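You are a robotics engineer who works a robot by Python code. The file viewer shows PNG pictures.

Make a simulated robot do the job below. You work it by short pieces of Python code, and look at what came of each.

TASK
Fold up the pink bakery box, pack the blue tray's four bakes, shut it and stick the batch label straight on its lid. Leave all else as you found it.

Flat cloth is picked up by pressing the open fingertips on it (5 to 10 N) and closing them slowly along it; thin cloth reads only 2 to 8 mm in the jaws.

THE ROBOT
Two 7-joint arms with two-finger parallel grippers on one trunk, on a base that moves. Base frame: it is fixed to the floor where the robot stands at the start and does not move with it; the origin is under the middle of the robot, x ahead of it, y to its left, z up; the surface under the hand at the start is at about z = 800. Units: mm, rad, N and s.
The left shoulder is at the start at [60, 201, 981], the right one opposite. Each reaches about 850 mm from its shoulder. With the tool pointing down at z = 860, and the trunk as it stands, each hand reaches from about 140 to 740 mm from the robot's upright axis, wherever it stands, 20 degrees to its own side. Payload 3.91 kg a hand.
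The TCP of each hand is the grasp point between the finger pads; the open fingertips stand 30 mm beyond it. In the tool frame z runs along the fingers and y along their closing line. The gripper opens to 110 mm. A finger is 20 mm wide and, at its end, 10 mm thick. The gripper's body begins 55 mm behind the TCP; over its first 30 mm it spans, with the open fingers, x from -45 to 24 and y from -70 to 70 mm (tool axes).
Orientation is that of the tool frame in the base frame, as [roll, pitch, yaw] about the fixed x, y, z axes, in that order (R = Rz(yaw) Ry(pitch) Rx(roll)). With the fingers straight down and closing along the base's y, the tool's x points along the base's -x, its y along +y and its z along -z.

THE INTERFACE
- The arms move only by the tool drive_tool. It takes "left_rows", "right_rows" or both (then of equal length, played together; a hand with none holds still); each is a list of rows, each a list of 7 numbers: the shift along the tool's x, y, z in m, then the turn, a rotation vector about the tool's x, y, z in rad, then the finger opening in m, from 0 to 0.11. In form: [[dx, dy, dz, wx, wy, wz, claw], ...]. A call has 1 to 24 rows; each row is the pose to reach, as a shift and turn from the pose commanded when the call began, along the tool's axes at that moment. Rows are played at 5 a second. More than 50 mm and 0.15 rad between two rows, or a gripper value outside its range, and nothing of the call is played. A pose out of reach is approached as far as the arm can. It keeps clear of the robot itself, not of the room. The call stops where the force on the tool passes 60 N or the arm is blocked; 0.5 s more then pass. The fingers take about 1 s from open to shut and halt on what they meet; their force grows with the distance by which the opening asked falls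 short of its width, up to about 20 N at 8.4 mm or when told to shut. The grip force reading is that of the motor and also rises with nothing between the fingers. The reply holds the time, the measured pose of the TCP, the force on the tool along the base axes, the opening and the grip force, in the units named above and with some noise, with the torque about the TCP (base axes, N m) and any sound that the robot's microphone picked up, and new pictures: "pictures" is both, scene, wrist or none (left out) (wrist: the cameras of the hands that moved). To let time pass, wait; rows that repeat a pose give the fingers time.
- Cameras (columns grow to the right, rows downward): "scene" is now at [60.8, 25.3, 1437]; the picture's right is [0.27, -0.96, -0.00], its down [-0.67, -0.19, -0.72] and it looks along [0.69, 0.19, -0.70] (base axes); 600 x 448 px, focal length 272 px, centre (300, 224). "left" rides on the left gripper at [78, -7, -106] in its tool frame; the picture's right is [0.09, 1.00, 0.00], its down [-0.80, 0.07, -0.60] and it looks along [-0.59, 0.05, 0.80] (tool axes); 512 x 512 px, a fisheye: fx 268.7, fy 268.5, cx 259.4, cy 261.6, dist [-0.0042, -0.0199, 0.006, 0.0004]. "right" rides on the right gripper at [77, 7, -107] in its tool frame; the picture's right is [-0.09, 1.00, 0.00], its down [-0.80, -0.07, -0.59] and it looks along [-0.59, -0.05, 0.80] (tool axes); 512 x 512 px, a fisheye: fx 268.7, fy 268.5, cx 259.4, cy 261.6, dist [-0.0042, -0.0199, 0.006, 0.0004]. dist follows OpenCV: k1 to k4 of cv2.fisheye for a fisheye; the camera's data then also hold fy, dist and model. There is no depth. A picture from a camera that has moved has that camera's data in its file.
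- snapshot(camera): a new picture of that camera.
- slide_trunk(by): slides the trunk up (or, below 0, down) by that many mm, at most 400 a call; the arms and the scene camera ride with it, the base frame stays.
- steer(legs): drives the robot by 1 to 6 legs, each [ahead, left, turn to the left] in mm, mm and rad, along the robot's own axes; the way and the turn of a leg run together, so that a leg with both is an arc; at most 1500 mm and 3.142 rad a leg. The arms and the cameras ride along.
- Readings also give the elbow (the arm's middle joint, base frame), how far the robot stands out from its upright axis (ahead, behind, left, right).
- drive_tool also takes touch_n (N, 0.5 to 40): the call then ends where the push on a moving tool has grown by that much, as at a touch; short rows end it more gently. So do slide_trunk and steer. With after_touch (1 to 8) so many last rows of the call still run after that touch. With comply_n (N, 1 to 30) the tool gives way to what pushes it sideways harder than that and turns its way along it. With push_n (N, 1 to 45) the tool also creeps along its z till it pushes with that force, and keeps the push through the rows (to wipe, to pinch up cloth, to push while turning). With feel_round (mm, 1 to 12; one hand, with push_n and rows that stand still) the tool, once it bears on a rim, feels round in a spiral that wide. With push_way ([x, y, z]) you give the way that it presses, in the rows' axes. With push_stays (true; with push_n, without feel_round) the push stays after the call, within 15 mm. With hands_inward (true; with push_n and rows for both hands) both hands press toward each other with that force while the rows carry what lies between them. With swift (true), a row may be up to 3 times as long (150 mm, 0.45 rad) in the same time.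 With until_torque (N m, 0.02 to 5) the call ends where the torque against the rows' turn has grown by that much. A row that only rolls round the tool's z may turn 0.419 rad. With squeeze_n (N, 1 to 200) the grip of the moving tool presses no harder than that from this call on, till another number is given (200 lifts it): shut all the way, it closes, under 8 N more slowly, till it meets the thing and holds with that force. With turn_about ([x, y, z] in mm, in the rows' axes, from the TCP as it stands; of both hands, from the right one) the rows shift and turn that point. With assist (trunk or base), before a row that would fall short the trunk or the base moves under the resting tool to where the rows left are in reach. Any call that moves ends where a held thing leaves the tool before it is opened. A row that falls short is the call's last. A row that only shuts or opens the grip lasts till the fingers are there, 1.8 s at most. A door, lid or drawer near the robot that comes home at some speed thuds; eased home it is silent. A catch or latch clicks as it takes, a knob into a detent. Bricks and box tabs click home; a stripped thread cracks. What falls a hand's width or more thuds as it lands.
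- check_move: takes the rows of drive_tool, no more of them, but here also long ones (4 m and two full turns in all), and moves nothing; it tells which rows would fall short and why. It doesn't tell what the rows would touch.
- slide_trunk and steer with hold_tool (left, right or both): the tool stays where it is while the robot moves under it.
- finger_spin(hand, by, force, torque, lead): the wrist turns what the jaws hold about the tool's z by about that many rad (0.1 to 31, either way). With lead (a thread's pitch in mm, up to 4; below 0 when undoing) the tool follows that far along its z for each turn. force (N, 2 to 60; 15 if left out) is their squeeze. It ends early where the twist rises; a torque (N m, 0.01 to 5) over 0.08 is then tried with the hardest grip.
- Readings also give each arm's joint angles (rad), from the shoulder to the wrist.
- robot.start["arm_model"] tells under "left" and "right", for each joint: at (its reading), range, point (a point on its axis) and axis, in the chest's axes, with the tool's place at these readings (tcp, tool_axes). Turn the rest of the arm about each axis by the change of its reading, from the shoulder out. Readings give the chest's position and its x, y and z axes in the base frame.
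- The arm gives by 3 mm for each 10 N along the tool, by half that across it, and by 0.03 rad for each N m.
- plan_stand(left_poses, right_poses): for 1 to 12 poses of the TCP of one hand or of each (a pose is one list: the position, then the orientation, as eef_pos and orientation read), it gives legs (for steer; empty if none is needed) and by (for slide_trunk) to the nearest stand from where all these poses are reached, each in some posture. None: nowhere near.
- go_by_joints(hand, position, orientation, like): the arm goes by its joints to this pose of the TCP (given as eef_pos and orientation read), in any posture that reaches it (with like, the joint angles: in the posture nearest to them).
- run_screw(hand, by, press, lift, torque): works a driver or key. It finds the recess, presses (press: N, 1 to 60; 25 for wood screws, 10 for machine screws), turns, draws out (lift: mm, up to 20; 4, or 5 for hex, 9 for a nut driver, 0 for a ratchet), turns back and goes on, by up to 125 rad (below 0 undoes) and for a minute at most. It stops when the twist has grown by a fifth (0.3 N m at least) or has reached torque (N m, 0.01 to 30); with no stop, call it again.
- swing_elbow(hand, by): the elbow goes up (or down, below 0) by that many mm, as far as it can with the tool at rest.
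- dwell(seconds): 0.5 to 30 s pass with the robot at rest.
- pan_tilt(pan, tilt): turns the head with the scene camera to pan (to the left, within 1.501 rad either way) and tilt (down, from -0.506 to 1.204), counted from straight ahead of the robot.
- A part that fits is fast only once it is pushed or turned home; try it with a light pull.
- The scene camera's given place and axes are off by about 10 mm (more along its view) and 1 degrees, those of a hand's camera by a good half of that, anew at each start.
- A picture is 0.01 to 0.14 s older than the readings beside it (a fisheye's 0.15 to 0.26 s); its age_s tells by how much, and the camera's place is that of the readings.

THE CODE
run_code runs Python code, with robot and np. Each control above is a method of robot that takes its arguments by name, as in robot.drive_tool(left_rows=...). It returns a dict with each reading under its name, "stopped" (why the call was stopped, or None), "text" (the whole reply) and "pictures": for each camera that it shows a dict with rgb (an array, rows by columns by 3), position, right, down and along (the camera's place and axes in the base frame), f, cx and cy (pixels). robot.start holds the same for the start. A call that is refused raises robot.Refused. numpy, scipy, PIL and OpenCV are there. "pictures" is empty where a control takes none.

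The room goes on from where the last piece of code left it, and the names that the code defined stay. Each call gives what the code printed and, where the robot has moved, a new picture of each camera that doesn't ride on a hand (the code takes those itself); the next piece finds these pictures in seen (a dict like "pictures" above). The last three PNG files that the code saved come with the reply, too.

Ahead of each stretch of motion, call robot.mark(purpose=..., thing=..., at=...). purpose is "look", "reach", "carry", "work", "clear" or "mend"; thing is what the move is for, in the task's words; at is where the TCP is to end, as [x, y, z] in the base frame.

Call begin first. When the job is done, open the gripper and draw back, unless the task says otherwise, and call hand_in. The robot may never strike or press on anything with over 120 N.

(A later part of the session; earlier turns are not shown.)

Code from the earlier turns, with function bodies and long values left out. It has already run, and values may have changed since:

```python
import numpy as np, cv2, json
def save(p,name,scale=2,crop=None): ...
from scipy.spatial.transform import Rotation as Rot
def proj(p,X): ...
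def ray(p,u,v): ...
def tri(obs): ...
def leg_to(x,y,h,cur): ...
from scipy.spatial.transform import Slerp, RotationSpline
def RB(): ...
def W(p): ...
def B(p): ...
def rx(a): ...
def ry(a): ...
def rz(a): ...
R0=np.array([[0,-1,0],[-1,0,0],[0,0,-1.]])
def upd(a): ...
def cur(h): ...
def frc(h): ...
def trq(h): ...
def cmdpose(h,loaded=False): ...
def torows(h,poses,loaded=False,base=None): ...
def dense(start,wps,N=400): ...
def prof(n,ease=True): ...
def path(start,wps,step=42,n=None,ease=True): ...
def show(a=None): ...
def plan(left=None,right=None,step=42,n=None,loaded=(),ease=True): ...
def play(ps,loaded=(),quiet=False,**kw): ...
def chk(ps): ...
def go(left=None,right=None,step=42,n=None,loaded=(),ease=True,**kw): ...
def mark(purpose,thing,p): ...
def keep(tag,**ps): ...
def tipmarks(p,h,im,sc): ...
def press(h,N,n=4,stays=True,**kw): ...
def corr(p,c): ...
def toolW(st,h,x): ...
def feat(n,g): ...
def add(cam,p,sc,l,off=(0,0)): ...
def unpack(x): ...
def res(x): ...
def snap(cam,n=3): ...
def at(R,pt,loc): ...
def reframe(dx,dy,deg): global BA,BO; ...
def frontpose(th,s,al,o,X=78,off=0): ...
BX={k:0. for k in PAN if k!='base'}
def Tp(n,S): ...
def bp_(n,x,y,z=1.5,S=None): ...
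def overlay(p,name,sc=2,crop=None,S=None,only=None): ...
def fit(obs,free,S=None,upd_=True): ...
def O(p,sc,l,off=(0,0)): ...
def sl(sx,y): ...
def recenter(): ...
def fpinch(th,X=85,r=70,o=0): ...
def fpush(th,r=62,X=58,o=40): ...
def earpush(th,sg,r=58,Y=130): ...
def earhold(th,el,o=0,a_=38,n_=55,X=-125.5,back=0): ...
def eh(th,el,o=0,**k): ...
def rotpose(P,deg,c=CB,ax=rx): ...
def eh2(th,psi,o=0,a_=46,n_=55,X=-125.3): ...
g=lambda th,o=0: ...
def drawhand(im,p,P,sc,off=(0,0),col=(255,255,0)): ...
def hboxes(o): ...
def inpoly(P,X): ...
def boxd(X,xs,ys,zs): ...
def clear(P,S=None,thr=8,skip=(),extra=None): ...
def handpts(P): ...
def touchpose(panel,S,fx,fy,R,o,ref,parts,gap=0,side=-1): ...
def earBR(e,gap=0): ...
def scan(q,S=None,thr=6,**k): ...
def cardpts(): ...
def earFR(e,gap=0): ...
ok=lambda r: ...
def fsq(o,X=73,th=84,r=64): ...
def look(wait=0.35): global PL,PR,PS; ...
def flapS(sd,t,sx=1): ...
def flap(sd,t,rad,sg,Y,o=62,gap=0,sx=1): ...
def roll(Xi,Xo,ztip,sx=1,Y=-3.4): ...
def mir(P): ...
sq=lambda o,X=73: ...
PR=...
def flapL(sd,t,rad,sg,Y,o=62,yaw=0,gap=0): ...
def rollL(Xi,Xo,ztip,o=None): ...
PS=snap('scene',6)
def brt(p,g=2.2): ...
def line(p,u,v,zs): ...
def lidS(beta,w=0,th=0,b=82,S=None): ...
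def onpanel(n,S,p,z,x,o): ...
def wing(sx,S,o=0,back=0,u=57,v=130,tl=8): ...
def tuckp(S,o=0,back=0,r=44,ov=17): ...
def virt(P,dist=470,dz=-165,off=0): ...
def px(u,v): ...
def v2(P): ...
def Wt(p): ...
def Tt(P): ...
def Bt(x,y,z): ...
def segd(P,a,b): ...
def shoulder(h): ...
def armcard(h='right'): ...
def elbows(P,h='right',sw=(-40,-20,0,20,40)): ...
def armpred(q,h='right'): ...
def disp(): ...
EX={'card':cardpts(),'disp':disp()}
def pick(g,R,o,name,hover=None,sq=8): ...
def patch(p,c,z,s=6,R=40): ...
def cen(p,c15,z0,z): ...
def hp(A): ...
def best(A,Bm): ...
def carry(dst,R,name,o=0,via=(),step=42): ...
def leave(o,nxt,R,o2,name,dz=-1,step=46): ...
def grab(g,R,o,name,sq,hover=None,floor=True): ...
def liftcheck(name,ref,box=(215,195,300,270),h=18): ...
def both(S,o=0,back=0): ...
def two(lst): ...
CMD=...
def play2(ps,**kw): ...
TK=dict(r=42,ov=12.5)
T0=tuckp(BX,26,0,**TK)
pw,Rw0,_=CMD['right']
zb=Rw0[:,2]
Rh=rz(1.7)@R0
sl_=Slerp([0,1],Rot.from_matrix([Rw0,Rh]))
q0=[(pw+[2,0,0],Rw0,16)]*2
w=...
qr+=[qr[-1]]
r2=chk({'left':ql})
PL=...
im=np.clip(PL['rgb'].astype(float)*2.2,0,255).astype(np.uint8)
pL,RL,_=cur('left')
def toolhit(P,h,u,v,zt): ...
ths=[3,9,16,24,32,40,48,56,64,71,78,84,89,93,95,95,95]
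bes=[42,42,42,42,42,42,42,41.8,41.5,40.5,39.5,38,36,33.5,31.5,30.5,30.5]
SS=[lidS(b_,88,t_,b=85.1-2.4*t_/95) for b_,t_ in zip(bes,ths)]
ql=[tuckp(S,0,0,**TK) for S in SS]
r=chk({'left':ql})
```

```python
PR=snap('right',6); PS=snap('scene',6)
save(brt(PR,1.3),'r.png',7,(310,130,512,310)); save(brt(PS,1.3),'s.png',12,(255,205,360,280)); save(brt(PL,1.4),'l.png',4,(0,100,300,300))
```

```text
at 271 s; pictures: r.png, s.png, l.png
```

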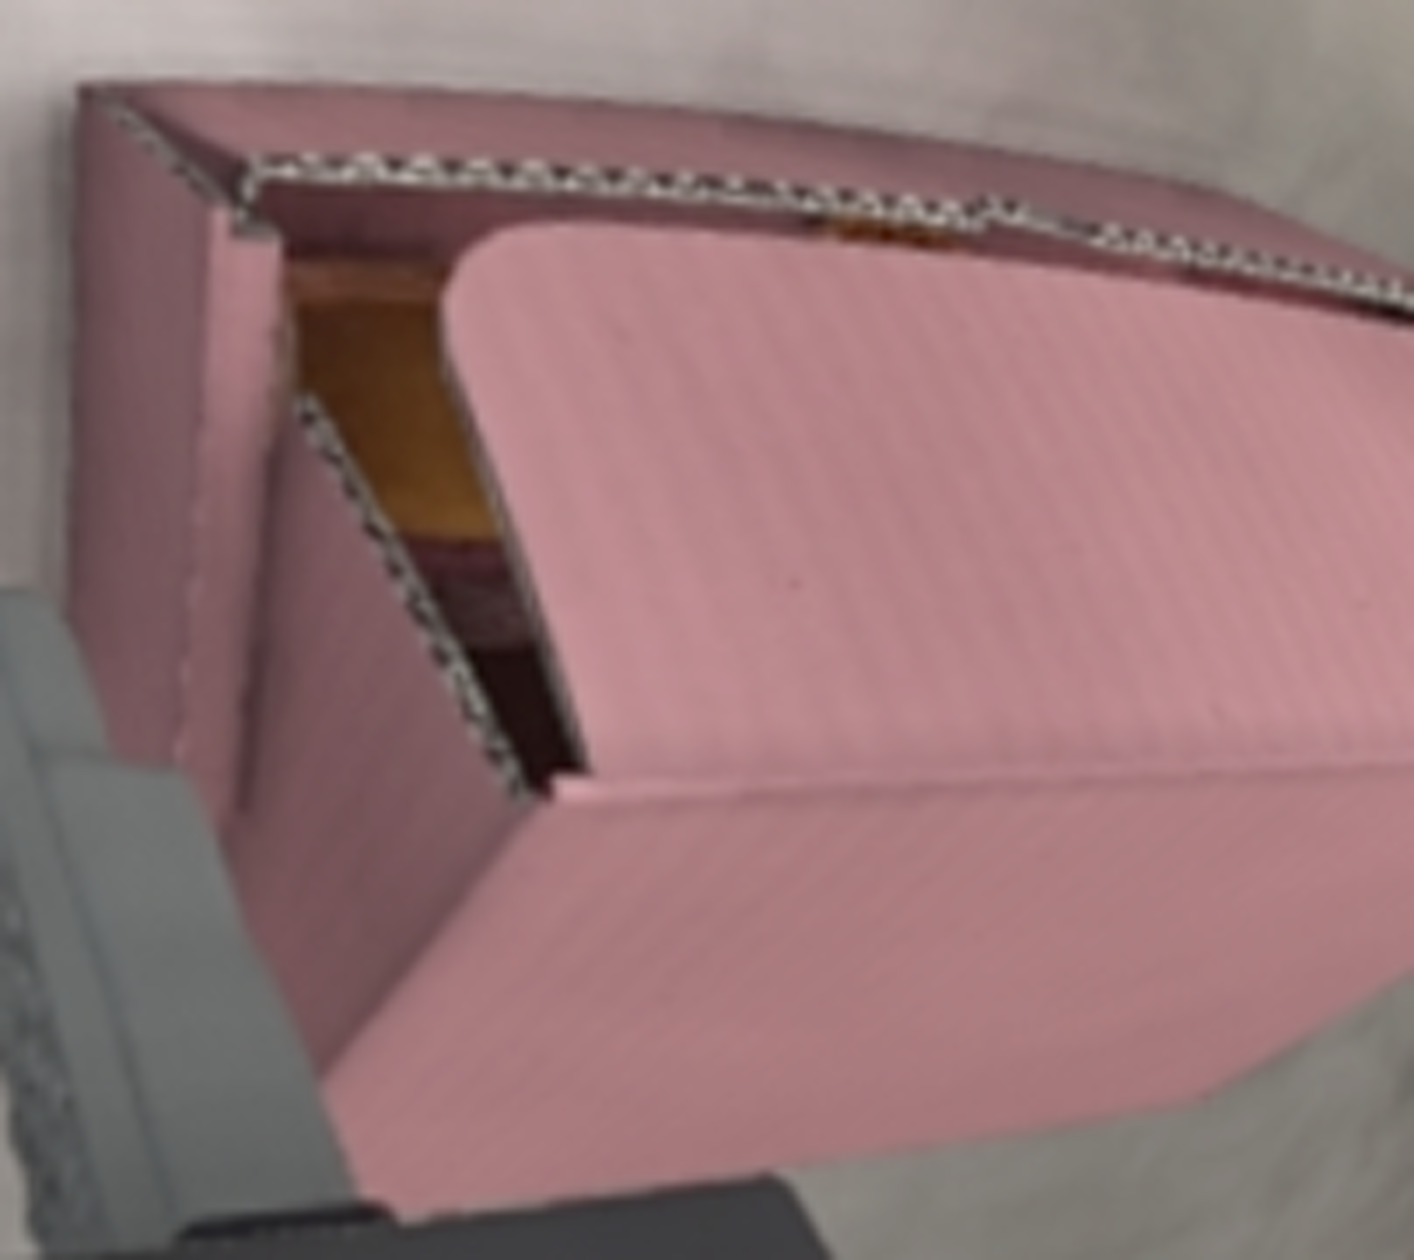

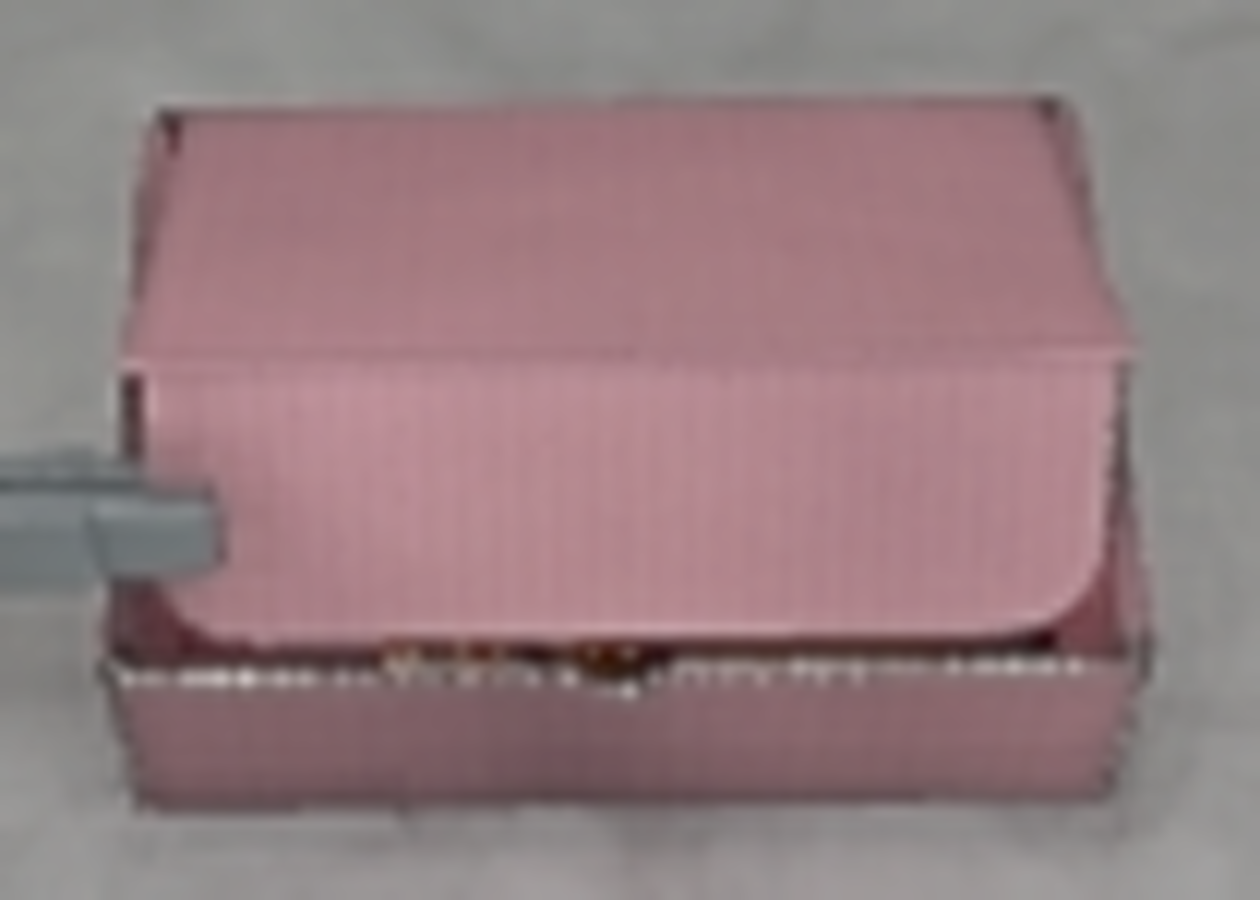

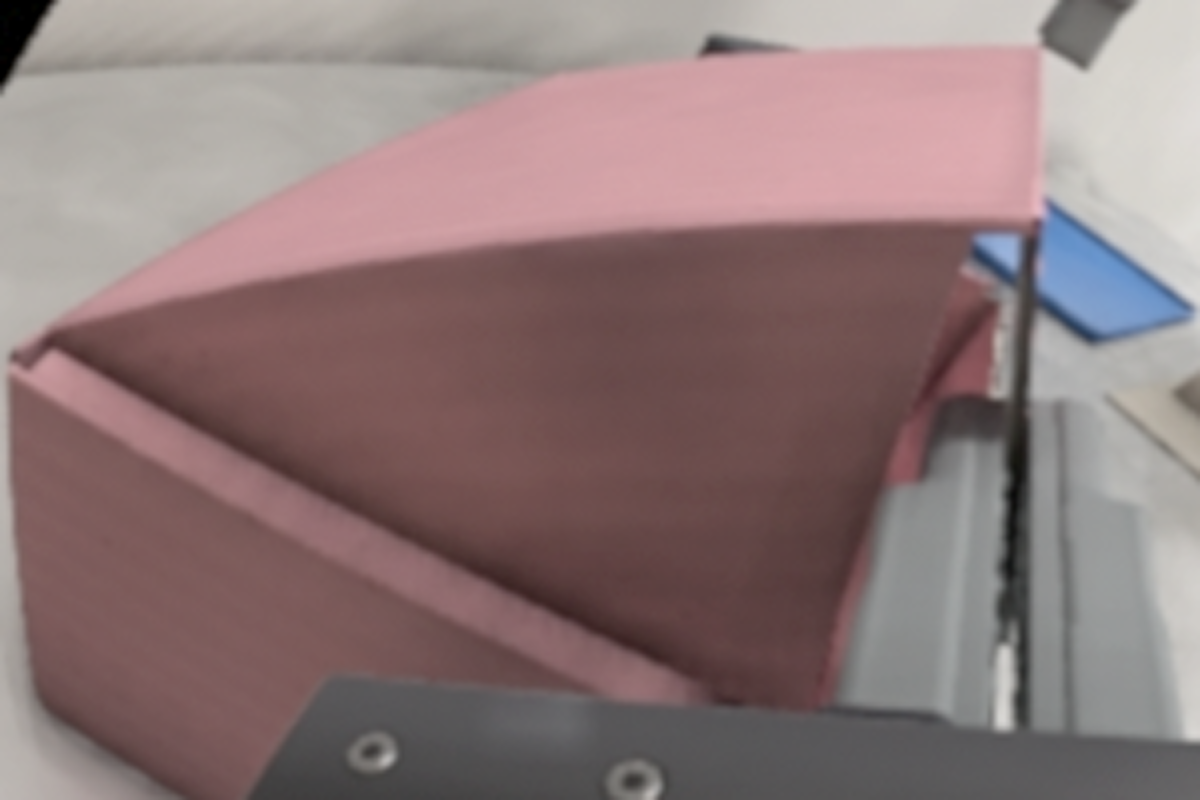

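```python
ob=O(PR,7,[(('base',129,-84,-1.5),78,84),(('front',126,-162.4,0),248,162),(('front',11,-162.4,0),985,215),(('front',-11,-162.4,0),1100,236),(('tuck',111,324,-1.5),590,775),(('tuck',106.5,393,-1.5),470,255),(('lid',-116,163,-1.5),1195,1100),(('wingR',188.6,293,0),300,398)],(310,130))
ob3=O(PS,12,[(('base',-129,-84,-1.5),138,808),(('base',129,-84,-1.5),1112,798),(('front',-126,-162.4,0),108,678),(('front',126,-162.4,0),1140,664),(('back',-126,163,-1.5),158,110),(('back',126,163,-1.5),1068,97),(('lid',-117,324,-1.5),120,365),(('lid',117,324,-1.5),1138,350),(('tuck',0,398,-1.5),620,640)],(255,205))
ob2=O(PL,4,[(('lid',-117,324,-1.5),1040,222),(('lid',117,324,-1.5),1040,46),(('lid',117,163,-1.5),555,76),(('back',-126,163,-1.5),14,350),(('base',-129,84,-1.5),38,700),(('front',110,-162.4,0),1000,305)],(0,100))
for fr in (['x','y','yaw','front','back','lid','tuck','z'],):
    S=fit(ob+ob2+ob3,fr,upd_=False)
    H=bp_('lid',0,163,0,S=S); tip=bp_('tuck',0,398,-1.5,S=S); ft=bp_('front',0,-162.4,1.5,S=S)
    print(H.round(1),tip.round(1),ft.round(1),'radii',np.linalg.norm(tip-H).round(1),np.linalg.norm(ft-H).round(1),'beta',180-S['back']-S['lid'])
for p,f,u in ob+ob2+ob3: print(f,(proj(p,W(bp_(*f,S=S)))-u).round(1))
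print(tuckp(S,0,0,**TK)[0],cur('left')[0],CMD['left'][0])
Sfit=S
```

```text
{'x': -0.8, 'y': 9.5, 'yaw': 1.4, 'front': 83.3, 'back': 88.0, 'lid': 62.8, 'tuck': 92.7, 'z': 3.5} rms 1.15 max 3.1
[-2.9 94.8 85.4] [  1.3 -79.7  97.1] [  1.4 -80.8  84.5] radii 174.9 175.6 beta 29.218339254518405
('base', 129, -84, -1.5) [0.1 2.1]
('front', 126, -162.4, 0) [-0.3  1.4]
('front', 11, -162.4, 0) [2.  0.4]
('front', -11, -162.4, 0) [ 0.6 -0.6]
('tuck', 111, 324, -1.5) [ 2.2 -0.5]
('tuck', 106.5, 393, -1.5) [-3.1 -0.5]
('lid', -116, 163, -1.5) [2. 1.]
('wingR', 188.6, 293, 0) [-0.  -1.2]
('lid', -117, 324, -1.5) [-0.8 -0.9]
('lid', 117, 324, -1.5) [-0.9  0.9]
('lid', 117, 163, -1.5) [1.3 0. ]
('back', -126, 163, -1.5) [0.  0.7]
('base', -129, 84, -1.5) [0.7 2.2]
('front', 110, -162.4, 0) [2.1 1.2]
('base', -129, -84, -1.5) [ 0.4 -0.3]
('base', 129, -84, -1.5) [ 0.8 -1.3]
('front', -126, -162.4, 0) [0.8 0.1]
('front', 126, -162.4, 0) [ 1.4 -0.7]
('back', -126, 163, -1.5) [-0.2 -0.4]
('back', 126, 163, -1.5) [ 0.3 -1.1]
('lid', -117, 324, -1.5) [ 0.4 -0.2]
('lid', 117, 324, -1.5) [ 0.5 -0.9]
('tuck', 0, 398, -1.5) [ 1.4 -0.7]
[-127.5155708   -66.72532572  125.96929906] [-127.2043915   -66.59137183  127.1       ] [-128.56813696  -66.39772036  127.24505876]
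at 271 s; pictures: none, as the robot has not moved
```

```python
BX.update(Sfit)
Pb=tuckp(BX,0,0,**TK); C0=CMD['left']
def rel(S,o=0,back=0,d=(0,0,0)):
    P=tuckp(S,o,back,**TK); return (C0[0]+P[0]-Pb[0]+np.array(d),P[1]@Pb[1].T@C0[1],o)
sq_=[(29.2,95.5),(29,98.5),(28,100),(26.5,100),(25,100),(23.7,99.5),(22.7,98.5),(22.2,97),(22.2,97)]
SS=[lidS(b_,88,t_,b=88) for b_,t_ in sq_]
for S,s_ in zip(SS,sq_):
    P=tuckp(S,3,0,**TK); print(s_,P[0].round(1),bp_('tuck',0,398,-1.5,S=S).round(1),clear(P,S,8,skip=('tuck',)))
ql=[rel(S) for S in SS]; r=chk({'left':ql})
if ok(r):
    mark('work','tuck flap of the box lid',ql[-1][0]); a=play2({'left':ql},touch_n=7)
    BX.update(SS[-1]); look(); overlay(PL,'l.png',2); overlay(PR,'r.png',5,(300,110,512,320)); save(brt(PR,1.3),'r0.png',7,(310,130,512,310))
```

```text
(29.2, 95.5) [-127.6  -64.8  125. ] [  1.3 -76.3  95.4] ['wingL:tip-:1']
(29, 98.5) [-127.6  -62.9  123.7] [  1.2 -72.8  93.3] ['wingL:tip-:-0']
(28, 100) [-127.6  -62.5  120.6] [  1.1 -71.   89.7] ['wingL:tip-:-1']
(26.5, 100) [-127.6  -63.4  116.6] [  1.1 -71.1  85.3] ['wingL:tip-:-1']
(25, 100) [-127.6  -64.2  112.5] [  1.1 -71.   81. ] ['wingL:tip-:-1']
(23.7, 99.5) [-127.6  -65.1  109. ] [  1.1 -71.5  77.4] ['wingL:tip-:-1']
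(22.7, 98.5) [-127.5  -66.2  106.5] [  1.2 -72.6  74.8] ['wingL:tip-:-0', 'earFL:fing-:6', 'sideL:fing-:6', 'ridgeL:fing-:6', 'innerL:fing-:6']
(22.2, 97) [-127.5  -67.4  105.4] [  1.2 -74.4  73.9] ['wingL:tip-:0', 'earFL:fing-:5', 'sideL:fing-:4', 'ridgeL:fing-:4', 'innerL:fing-:4']
(22.2, 97) [-127.5  -67.4  105.4] [  1.2 -74.4  73.9] ['wingL:tip-:0', 'earFL:fing-:5', 'sideL:fing-:4', 'ridgeL:fing-:4', 'innerL:fing-:4']
9 rows; every row is in reach
t 272.6 stopped: None ["left joints allow a turn about the tool's z of: [0.349, -5.585]"]
left p [-128.1  -66.9  107.2] z [1.    0.022 0.004] y [ 0.02  -0.969  0.244] o 2.1 g 20.3 F [1.2 0.9 1.2] T [-0.16 -0.03 -0.02] elb [-316. -161.  406.]
right p [199.4 -54.2 191.6] z [-0.004  0.001 -1.   ] y [-1.    -0.03   0.004] o 50.3 g 0.1 F [-0.1  0.   0.4] T [-0.01  0.02  0.01] elb [ 164. -282.  613.]
at 273 s; pictures: scene, l.png, r.png, r0.png
```

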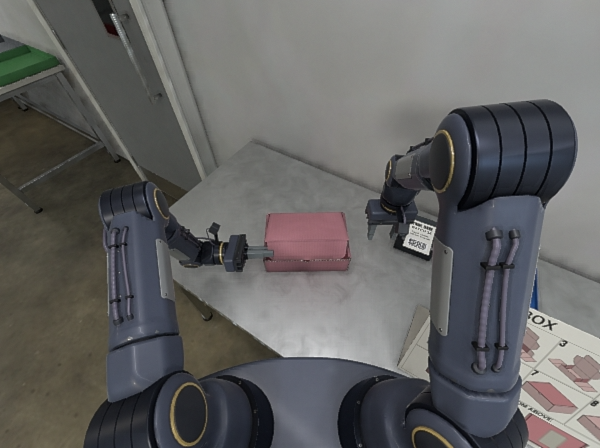

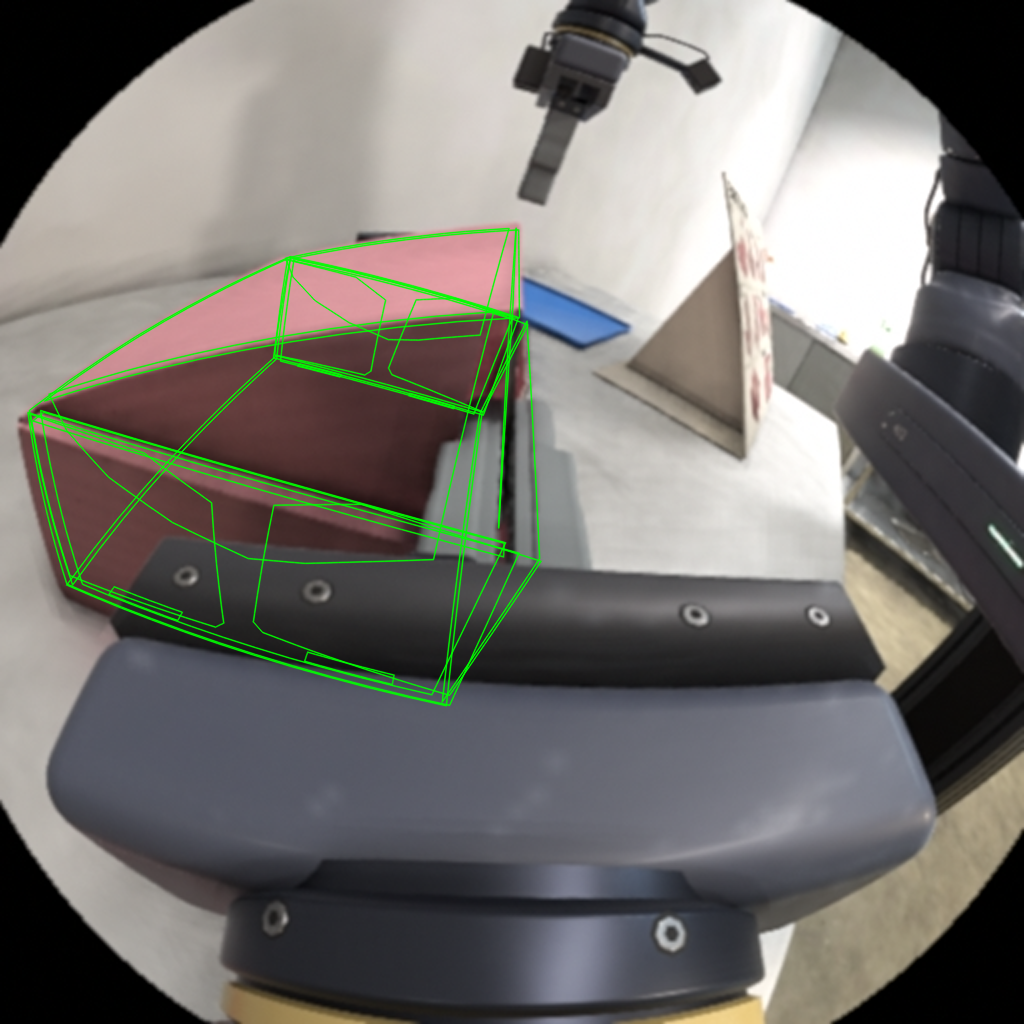

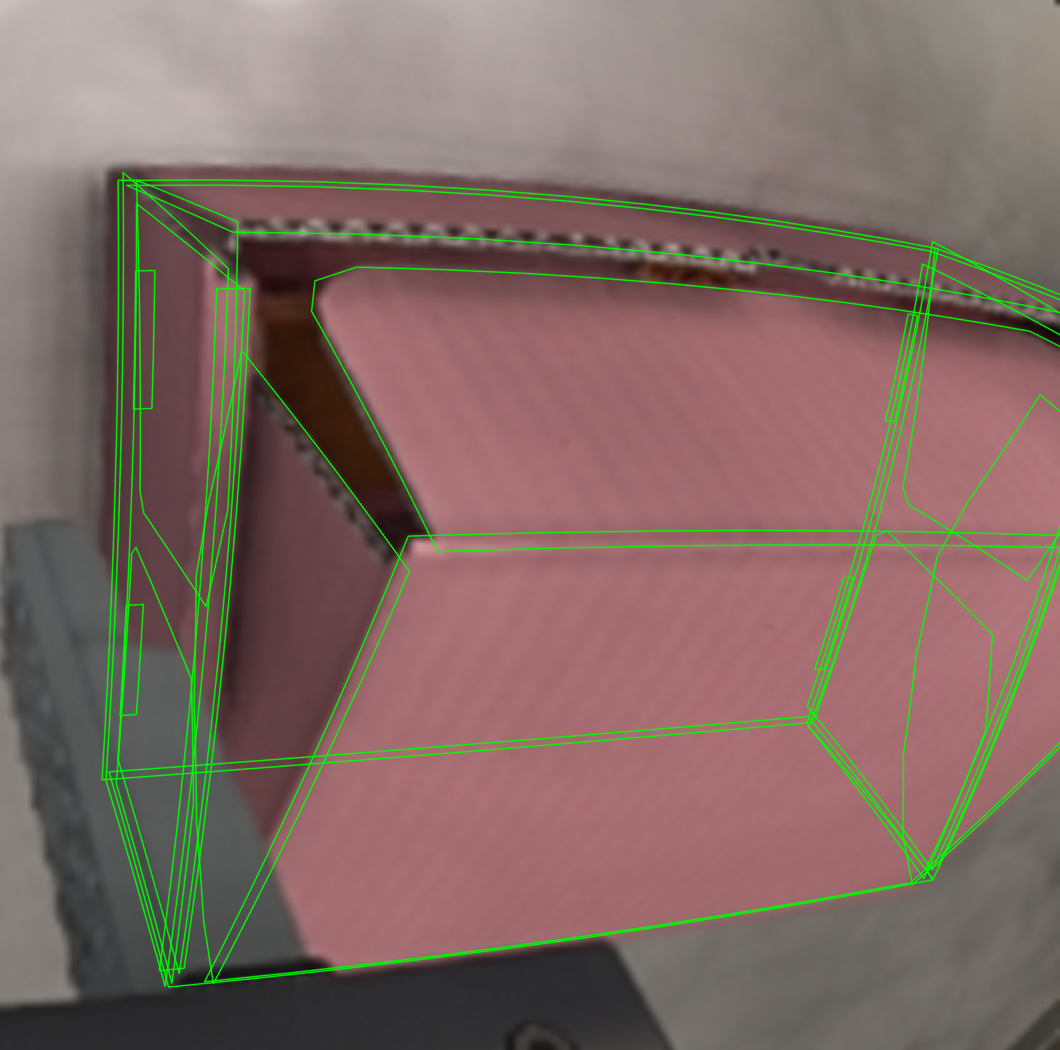

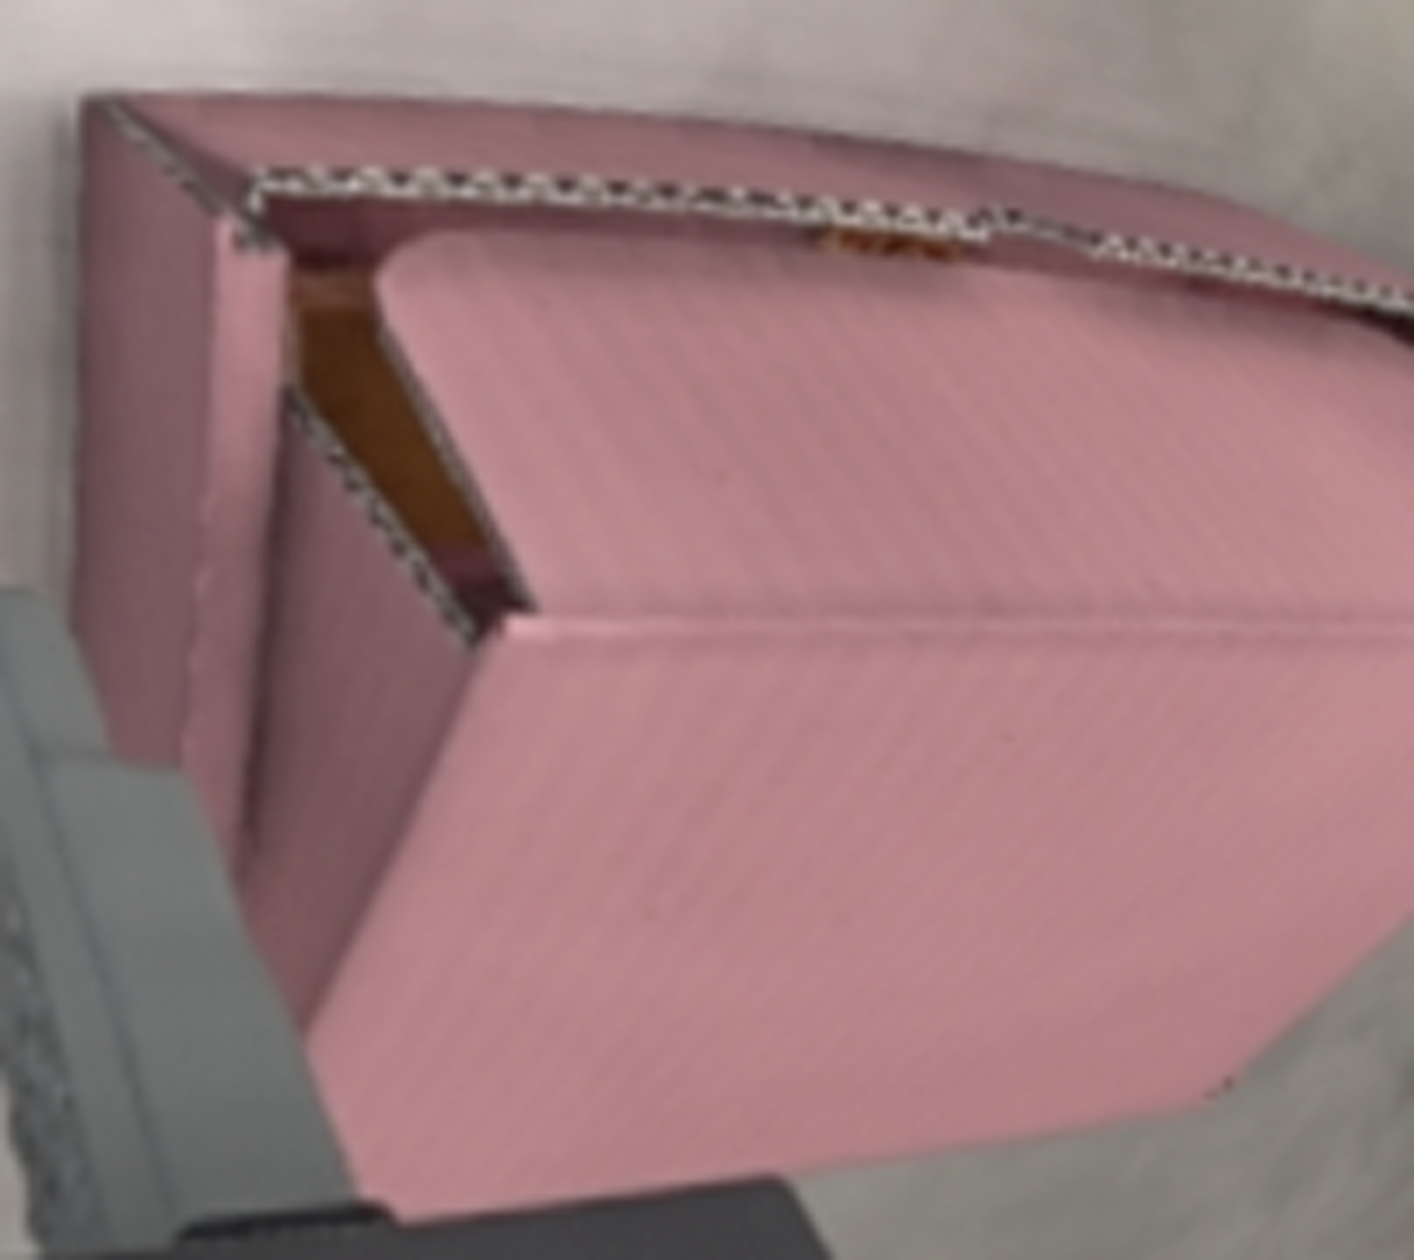

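```python
BX.update(y=10.5)
Rh=rz(1.4)@R0
def onlid(beta,gap=0,v=135,x=0,o=50,b=None):
    S=lidS(beta,88,90,b=BX['back'] if b is None else b); Q=bp_('lid',x,163+v,-1.5,S=S); k=np.clip(beta/6,0,1)
    return (Q+rz(BX['yaw'])@[0,9,0]+[0,0,30+gap],Rh,o)
P=onlid(22.2,6); print(P[0])
CMD['right']=cmdpose('right')
qr=path(CMD['right'],[(np.array([80,-32,190.]),Rh,50),(P[0]+[12,0,10],Rh,50),P],step=44)
scan(qr,extra={'L':handpts(cur('left'))},thr=10); r=chk({'right':qr})
if ok(r):
    mark('reach','lid of the pink bakery box',P[0]-[0,0,6]); a=play2({'right':qr})
    a=play2({'right':[onlid(22.2,g) for g in (3,1,-1,-3,-5)]},touch_n=3.5)
    look(); save(PL,'l0.png',2); overlay(PR,'r.png',2)
```

```text
[ -0.10445547 -19.6073738  173.83477375]
6 [ -0. -20. 174.] ['lid:tip+:6']
7 rows; every row is in reach
t 274.5 stopped: None ["right joints allow a turn about the tool's z of: [3.316, -3.84]"]
left p [-129.   -67.3  105.9] z [1.    0.023 0.004] y [ 0.021 -0.969  0.246] o 2.1 g 19.8 F [ 1.  -0.1  0.1] T [-0.23 -0.03 -0.01] elb [-316. -161.  406.]
right p [  0.2 -18.7 173.5] z [ 0.001  0.    -1.   ] y [-1.    -0.021 -0.001] o 50.3 g 0.1 F [-0.  -0.1 -0.2] T [0.   0.02 0.01] elb [  53. -267.  568.]
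t 275.9 stopped: stopped in row 5 (right hand): the force on the tool changed by as much as was asked; the commanded pose now lies on the row's line, as far along as the tool got ["right joints allow a turn about the tool's z of: [3.316, -3.84]", "stopped in row 5 (right hand): the force on the tool changed by as much as was asked; the commanded pose now lies on the row's line, as far along as the tool got"]
left p [-129.   -67.5  105.5] z [1.    0.024 0.005] y [ 0.022 -0.967  0.253] o 2.1 g 20.3 F [0.  0.2 0.9] T [-0.16  0.03 -0.03] elb [-316. -161.  406.]
right p [  0.2 -18.2 168. ] z [ 0.001  0.    -1.   ] y [-1.    -0.021 -0.001] o 50.3 g 0.0 F [ 1.  -0.2 -0.1] T [-0.03 -0.    0.  ] elb [  50. -263.  565.]
at 276 s; pictures: scene, l0.png, r.png
```

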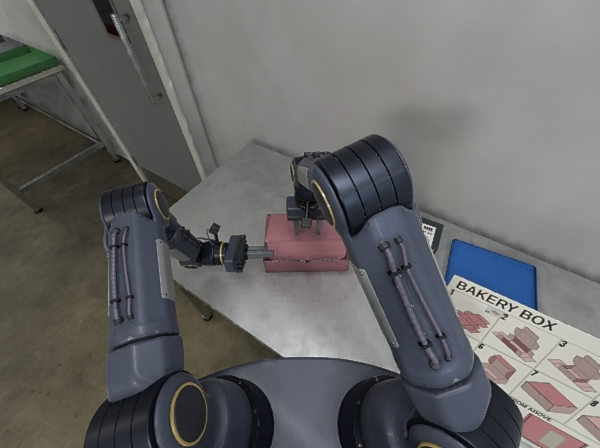

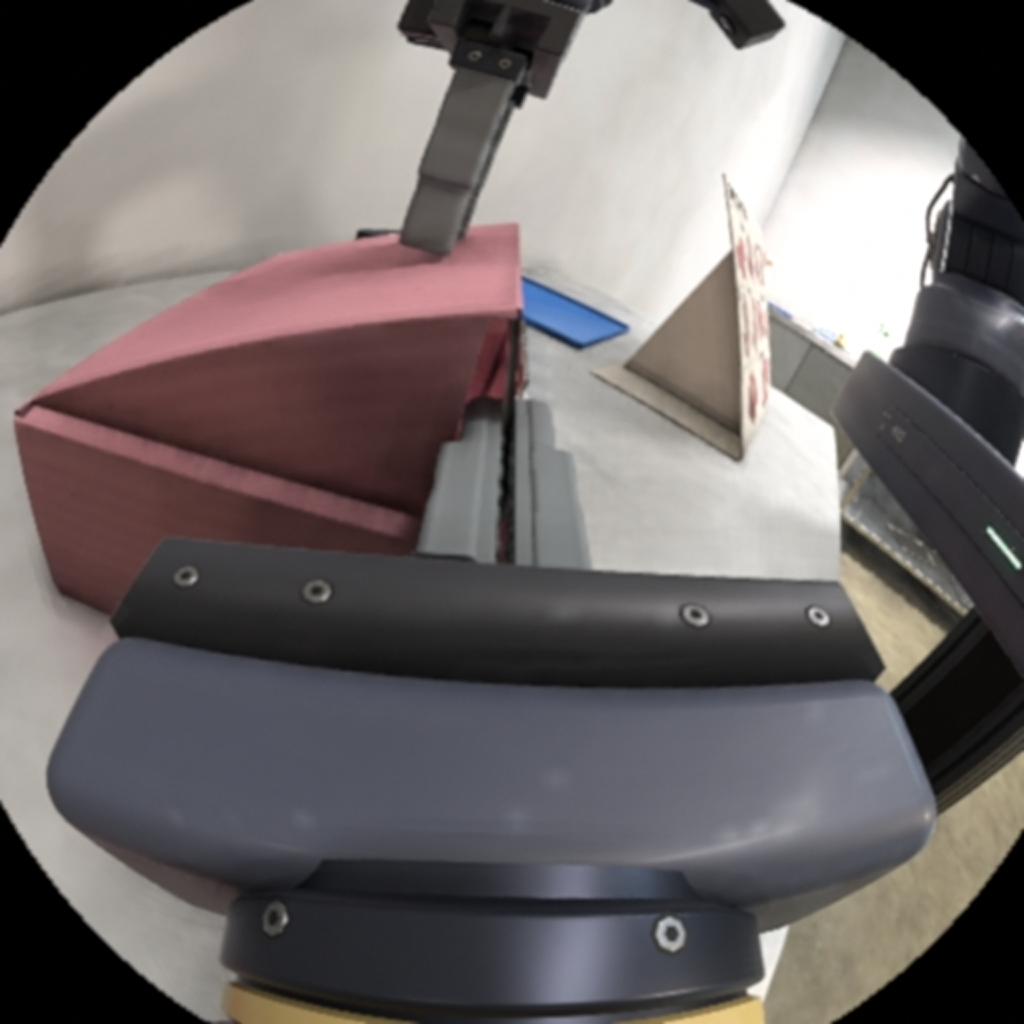

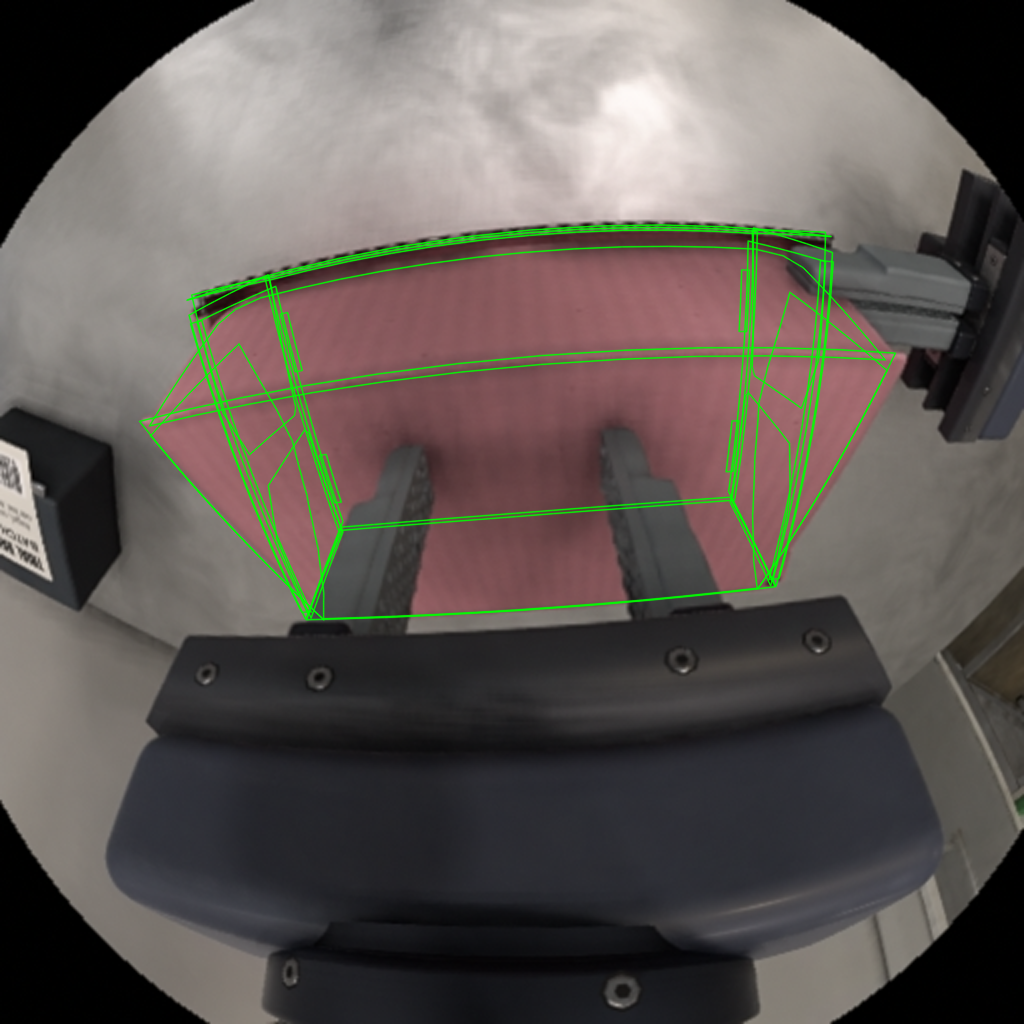

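```python
p,R_,_=CMD['left']; y_=R_[:,1]; z_=R_[:,2]
ql=[(p+y_*1.5,R_,0),(p+y_*3.5,R_,10),(p+y_*3.5,R_,10),(p+y_*3.5-z_*8,R_,10),(p+y_*3.5-z_*26,R_,10),(p+y_*4-z_*44+[0,0,3],R_,10),(p+y_*4-z_*48+[0,0,4],R_,10)]
r=chk({'left':ql})
if ok(r):
    mark('clear','tuck flap of the box lid',ql[-1][0]); a=play2({'left':ql})
    look(); save(PL,'l0.png',2); save(brt(PR,1.2),'r.png',3,(40,70,490,330))
```

```text
7 rows; every row is in reach
t 277.6 stopped: None ["left joints allow a turn about the tool's z of: [0.873, -5.585]"]
left p [-177.1  -70.2  110.6] z [1.    0.023 0.006] y [ 0.021 -0.969  0.246] o 10.1 g 0.0 F [0.  0.1 0.2] T [0.   0.02 0.03] elb [-340. -174.  406.]
right p [ -0.5 -18.8 167.4] z [-0.002  0.002 -1.   ] y [-1.    -0.019  0.002] o 50.3 g 0.0 F [0.5 1.4 1.7] T [ 0.02  0.08 -0.06] elb [  50. -263.  565.]
at 278 s; pictures: scene, l0.png, r.png
```

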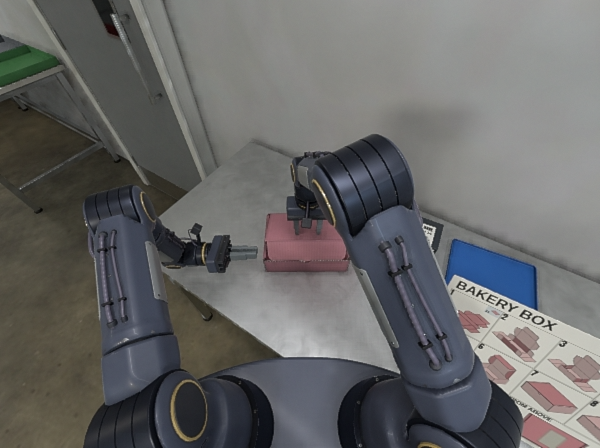

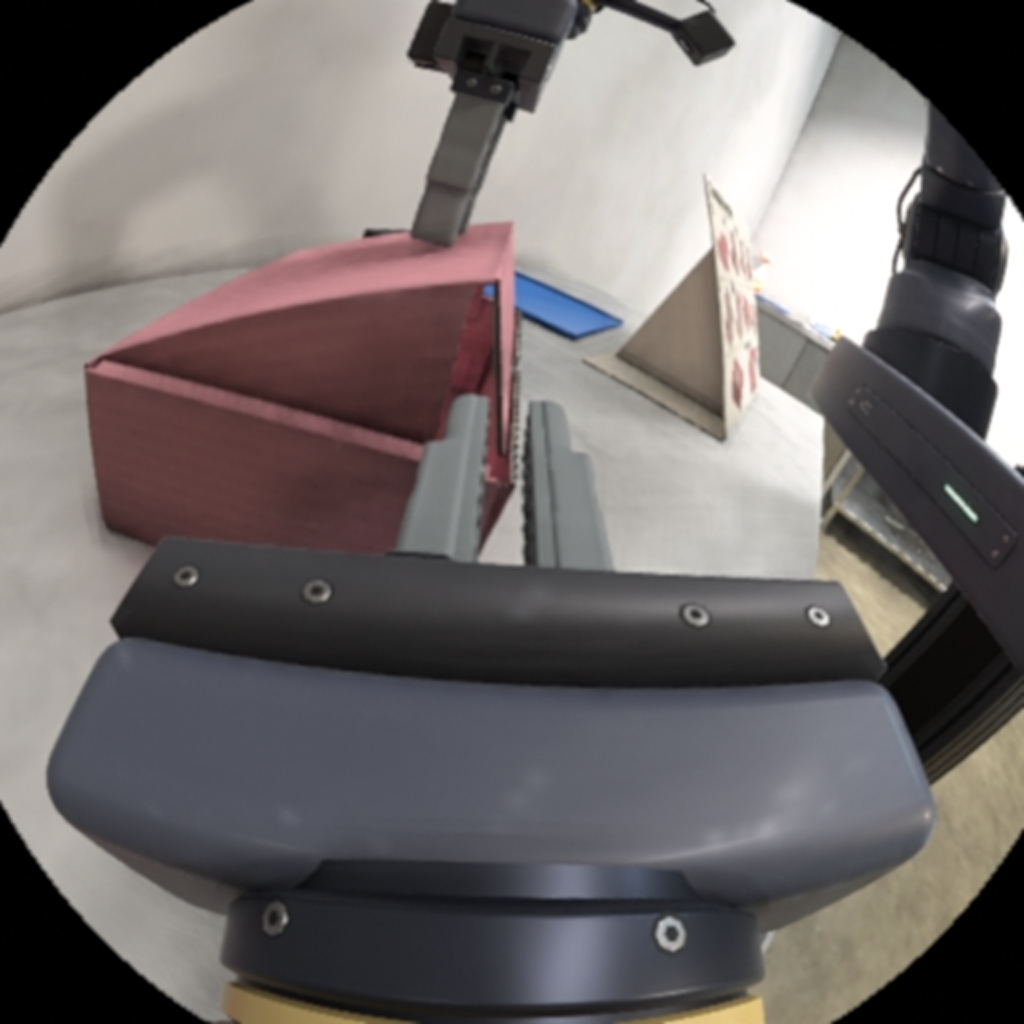

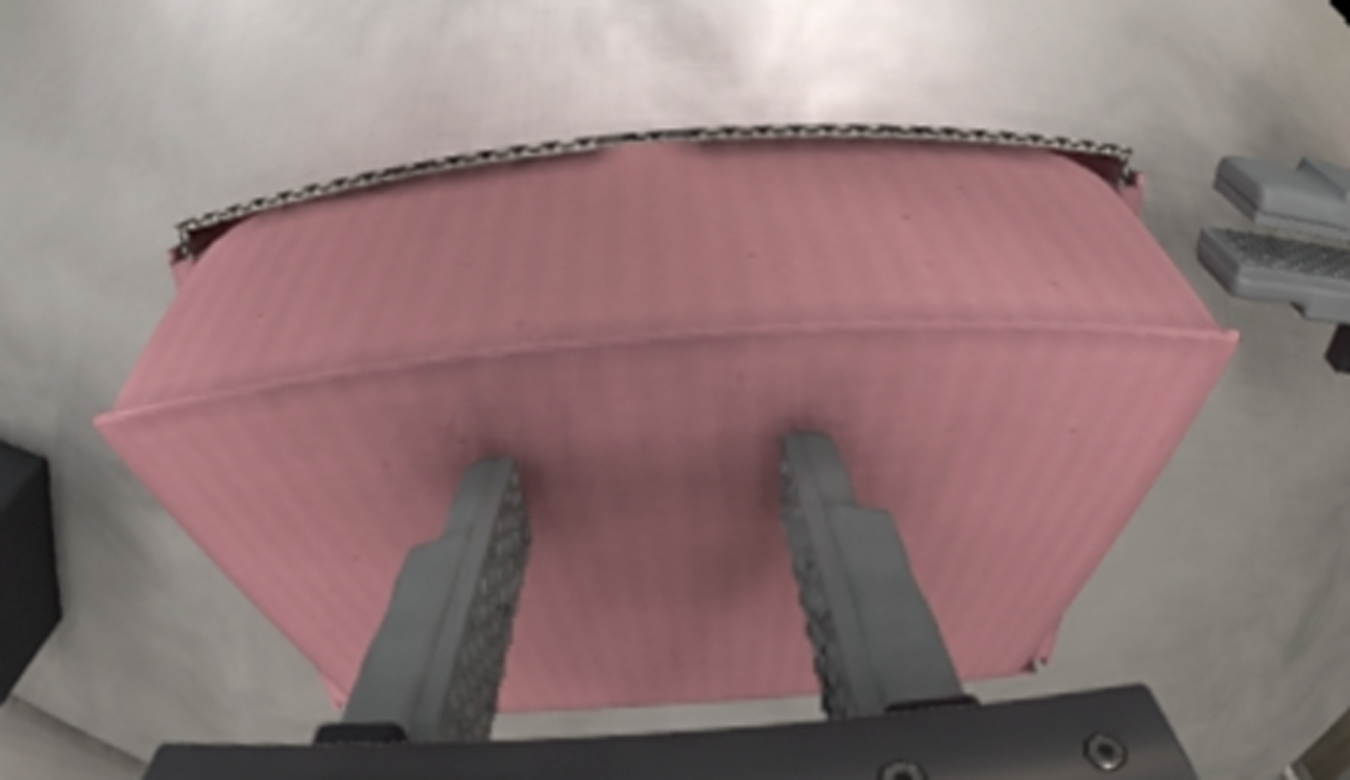

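```python
P0=onlid(22.2); C0=CMD['right']; off=C0[0]-P0[0]; print(off)
qr=[(onlid(b_)[0]+off,Rh,50) for b_ in (20.5,17.5,14,10.5,7,4.5,2.5,1,0,-1,-2,-3)]
r=chk({'right':qr})
if ok(r):
    mark('work','lid of the pink bakery box',qr[-4][0]); a=play2({'right':qr},touch_n=11)
    BX.update(lidS(0,88,85,b=BX['back'])); look(); save(PL,'l0.png',2); save(brt(PR,1.2),'r.png',2); overlay(PS,'s.png',8,(240,200,380,290))
```

```text
[0.11854114 1.44759573 0.19531315]
12 rows; every row is in reach
t 280.9 stopped: None ["right joints allow a turn about the tool's z of: [3.316, -4.014]"]
left p [-176.9  -70.5  110.7] z [1.    0.022 0.006] y [ 0.02  -0.969  0.246] o 10.1 g 0.0 F [ 0.9 -0.2 -0.6] T [ 0.01 -0.    0.05] elb [-340. -174.  406.]
right p [ -0.3 -29.6 110. ] z [ 0.001  0.    -1.   ] y [-1.    -0.028 -0.001] o 50.2 g 0.1 F [-0.3 -0.9  6.1] T [ 0.04 -0.03 -0.02] elb [  44. -247.  540.]
at 281 s; pictures: scene, l0.png, r.png, s.png
```

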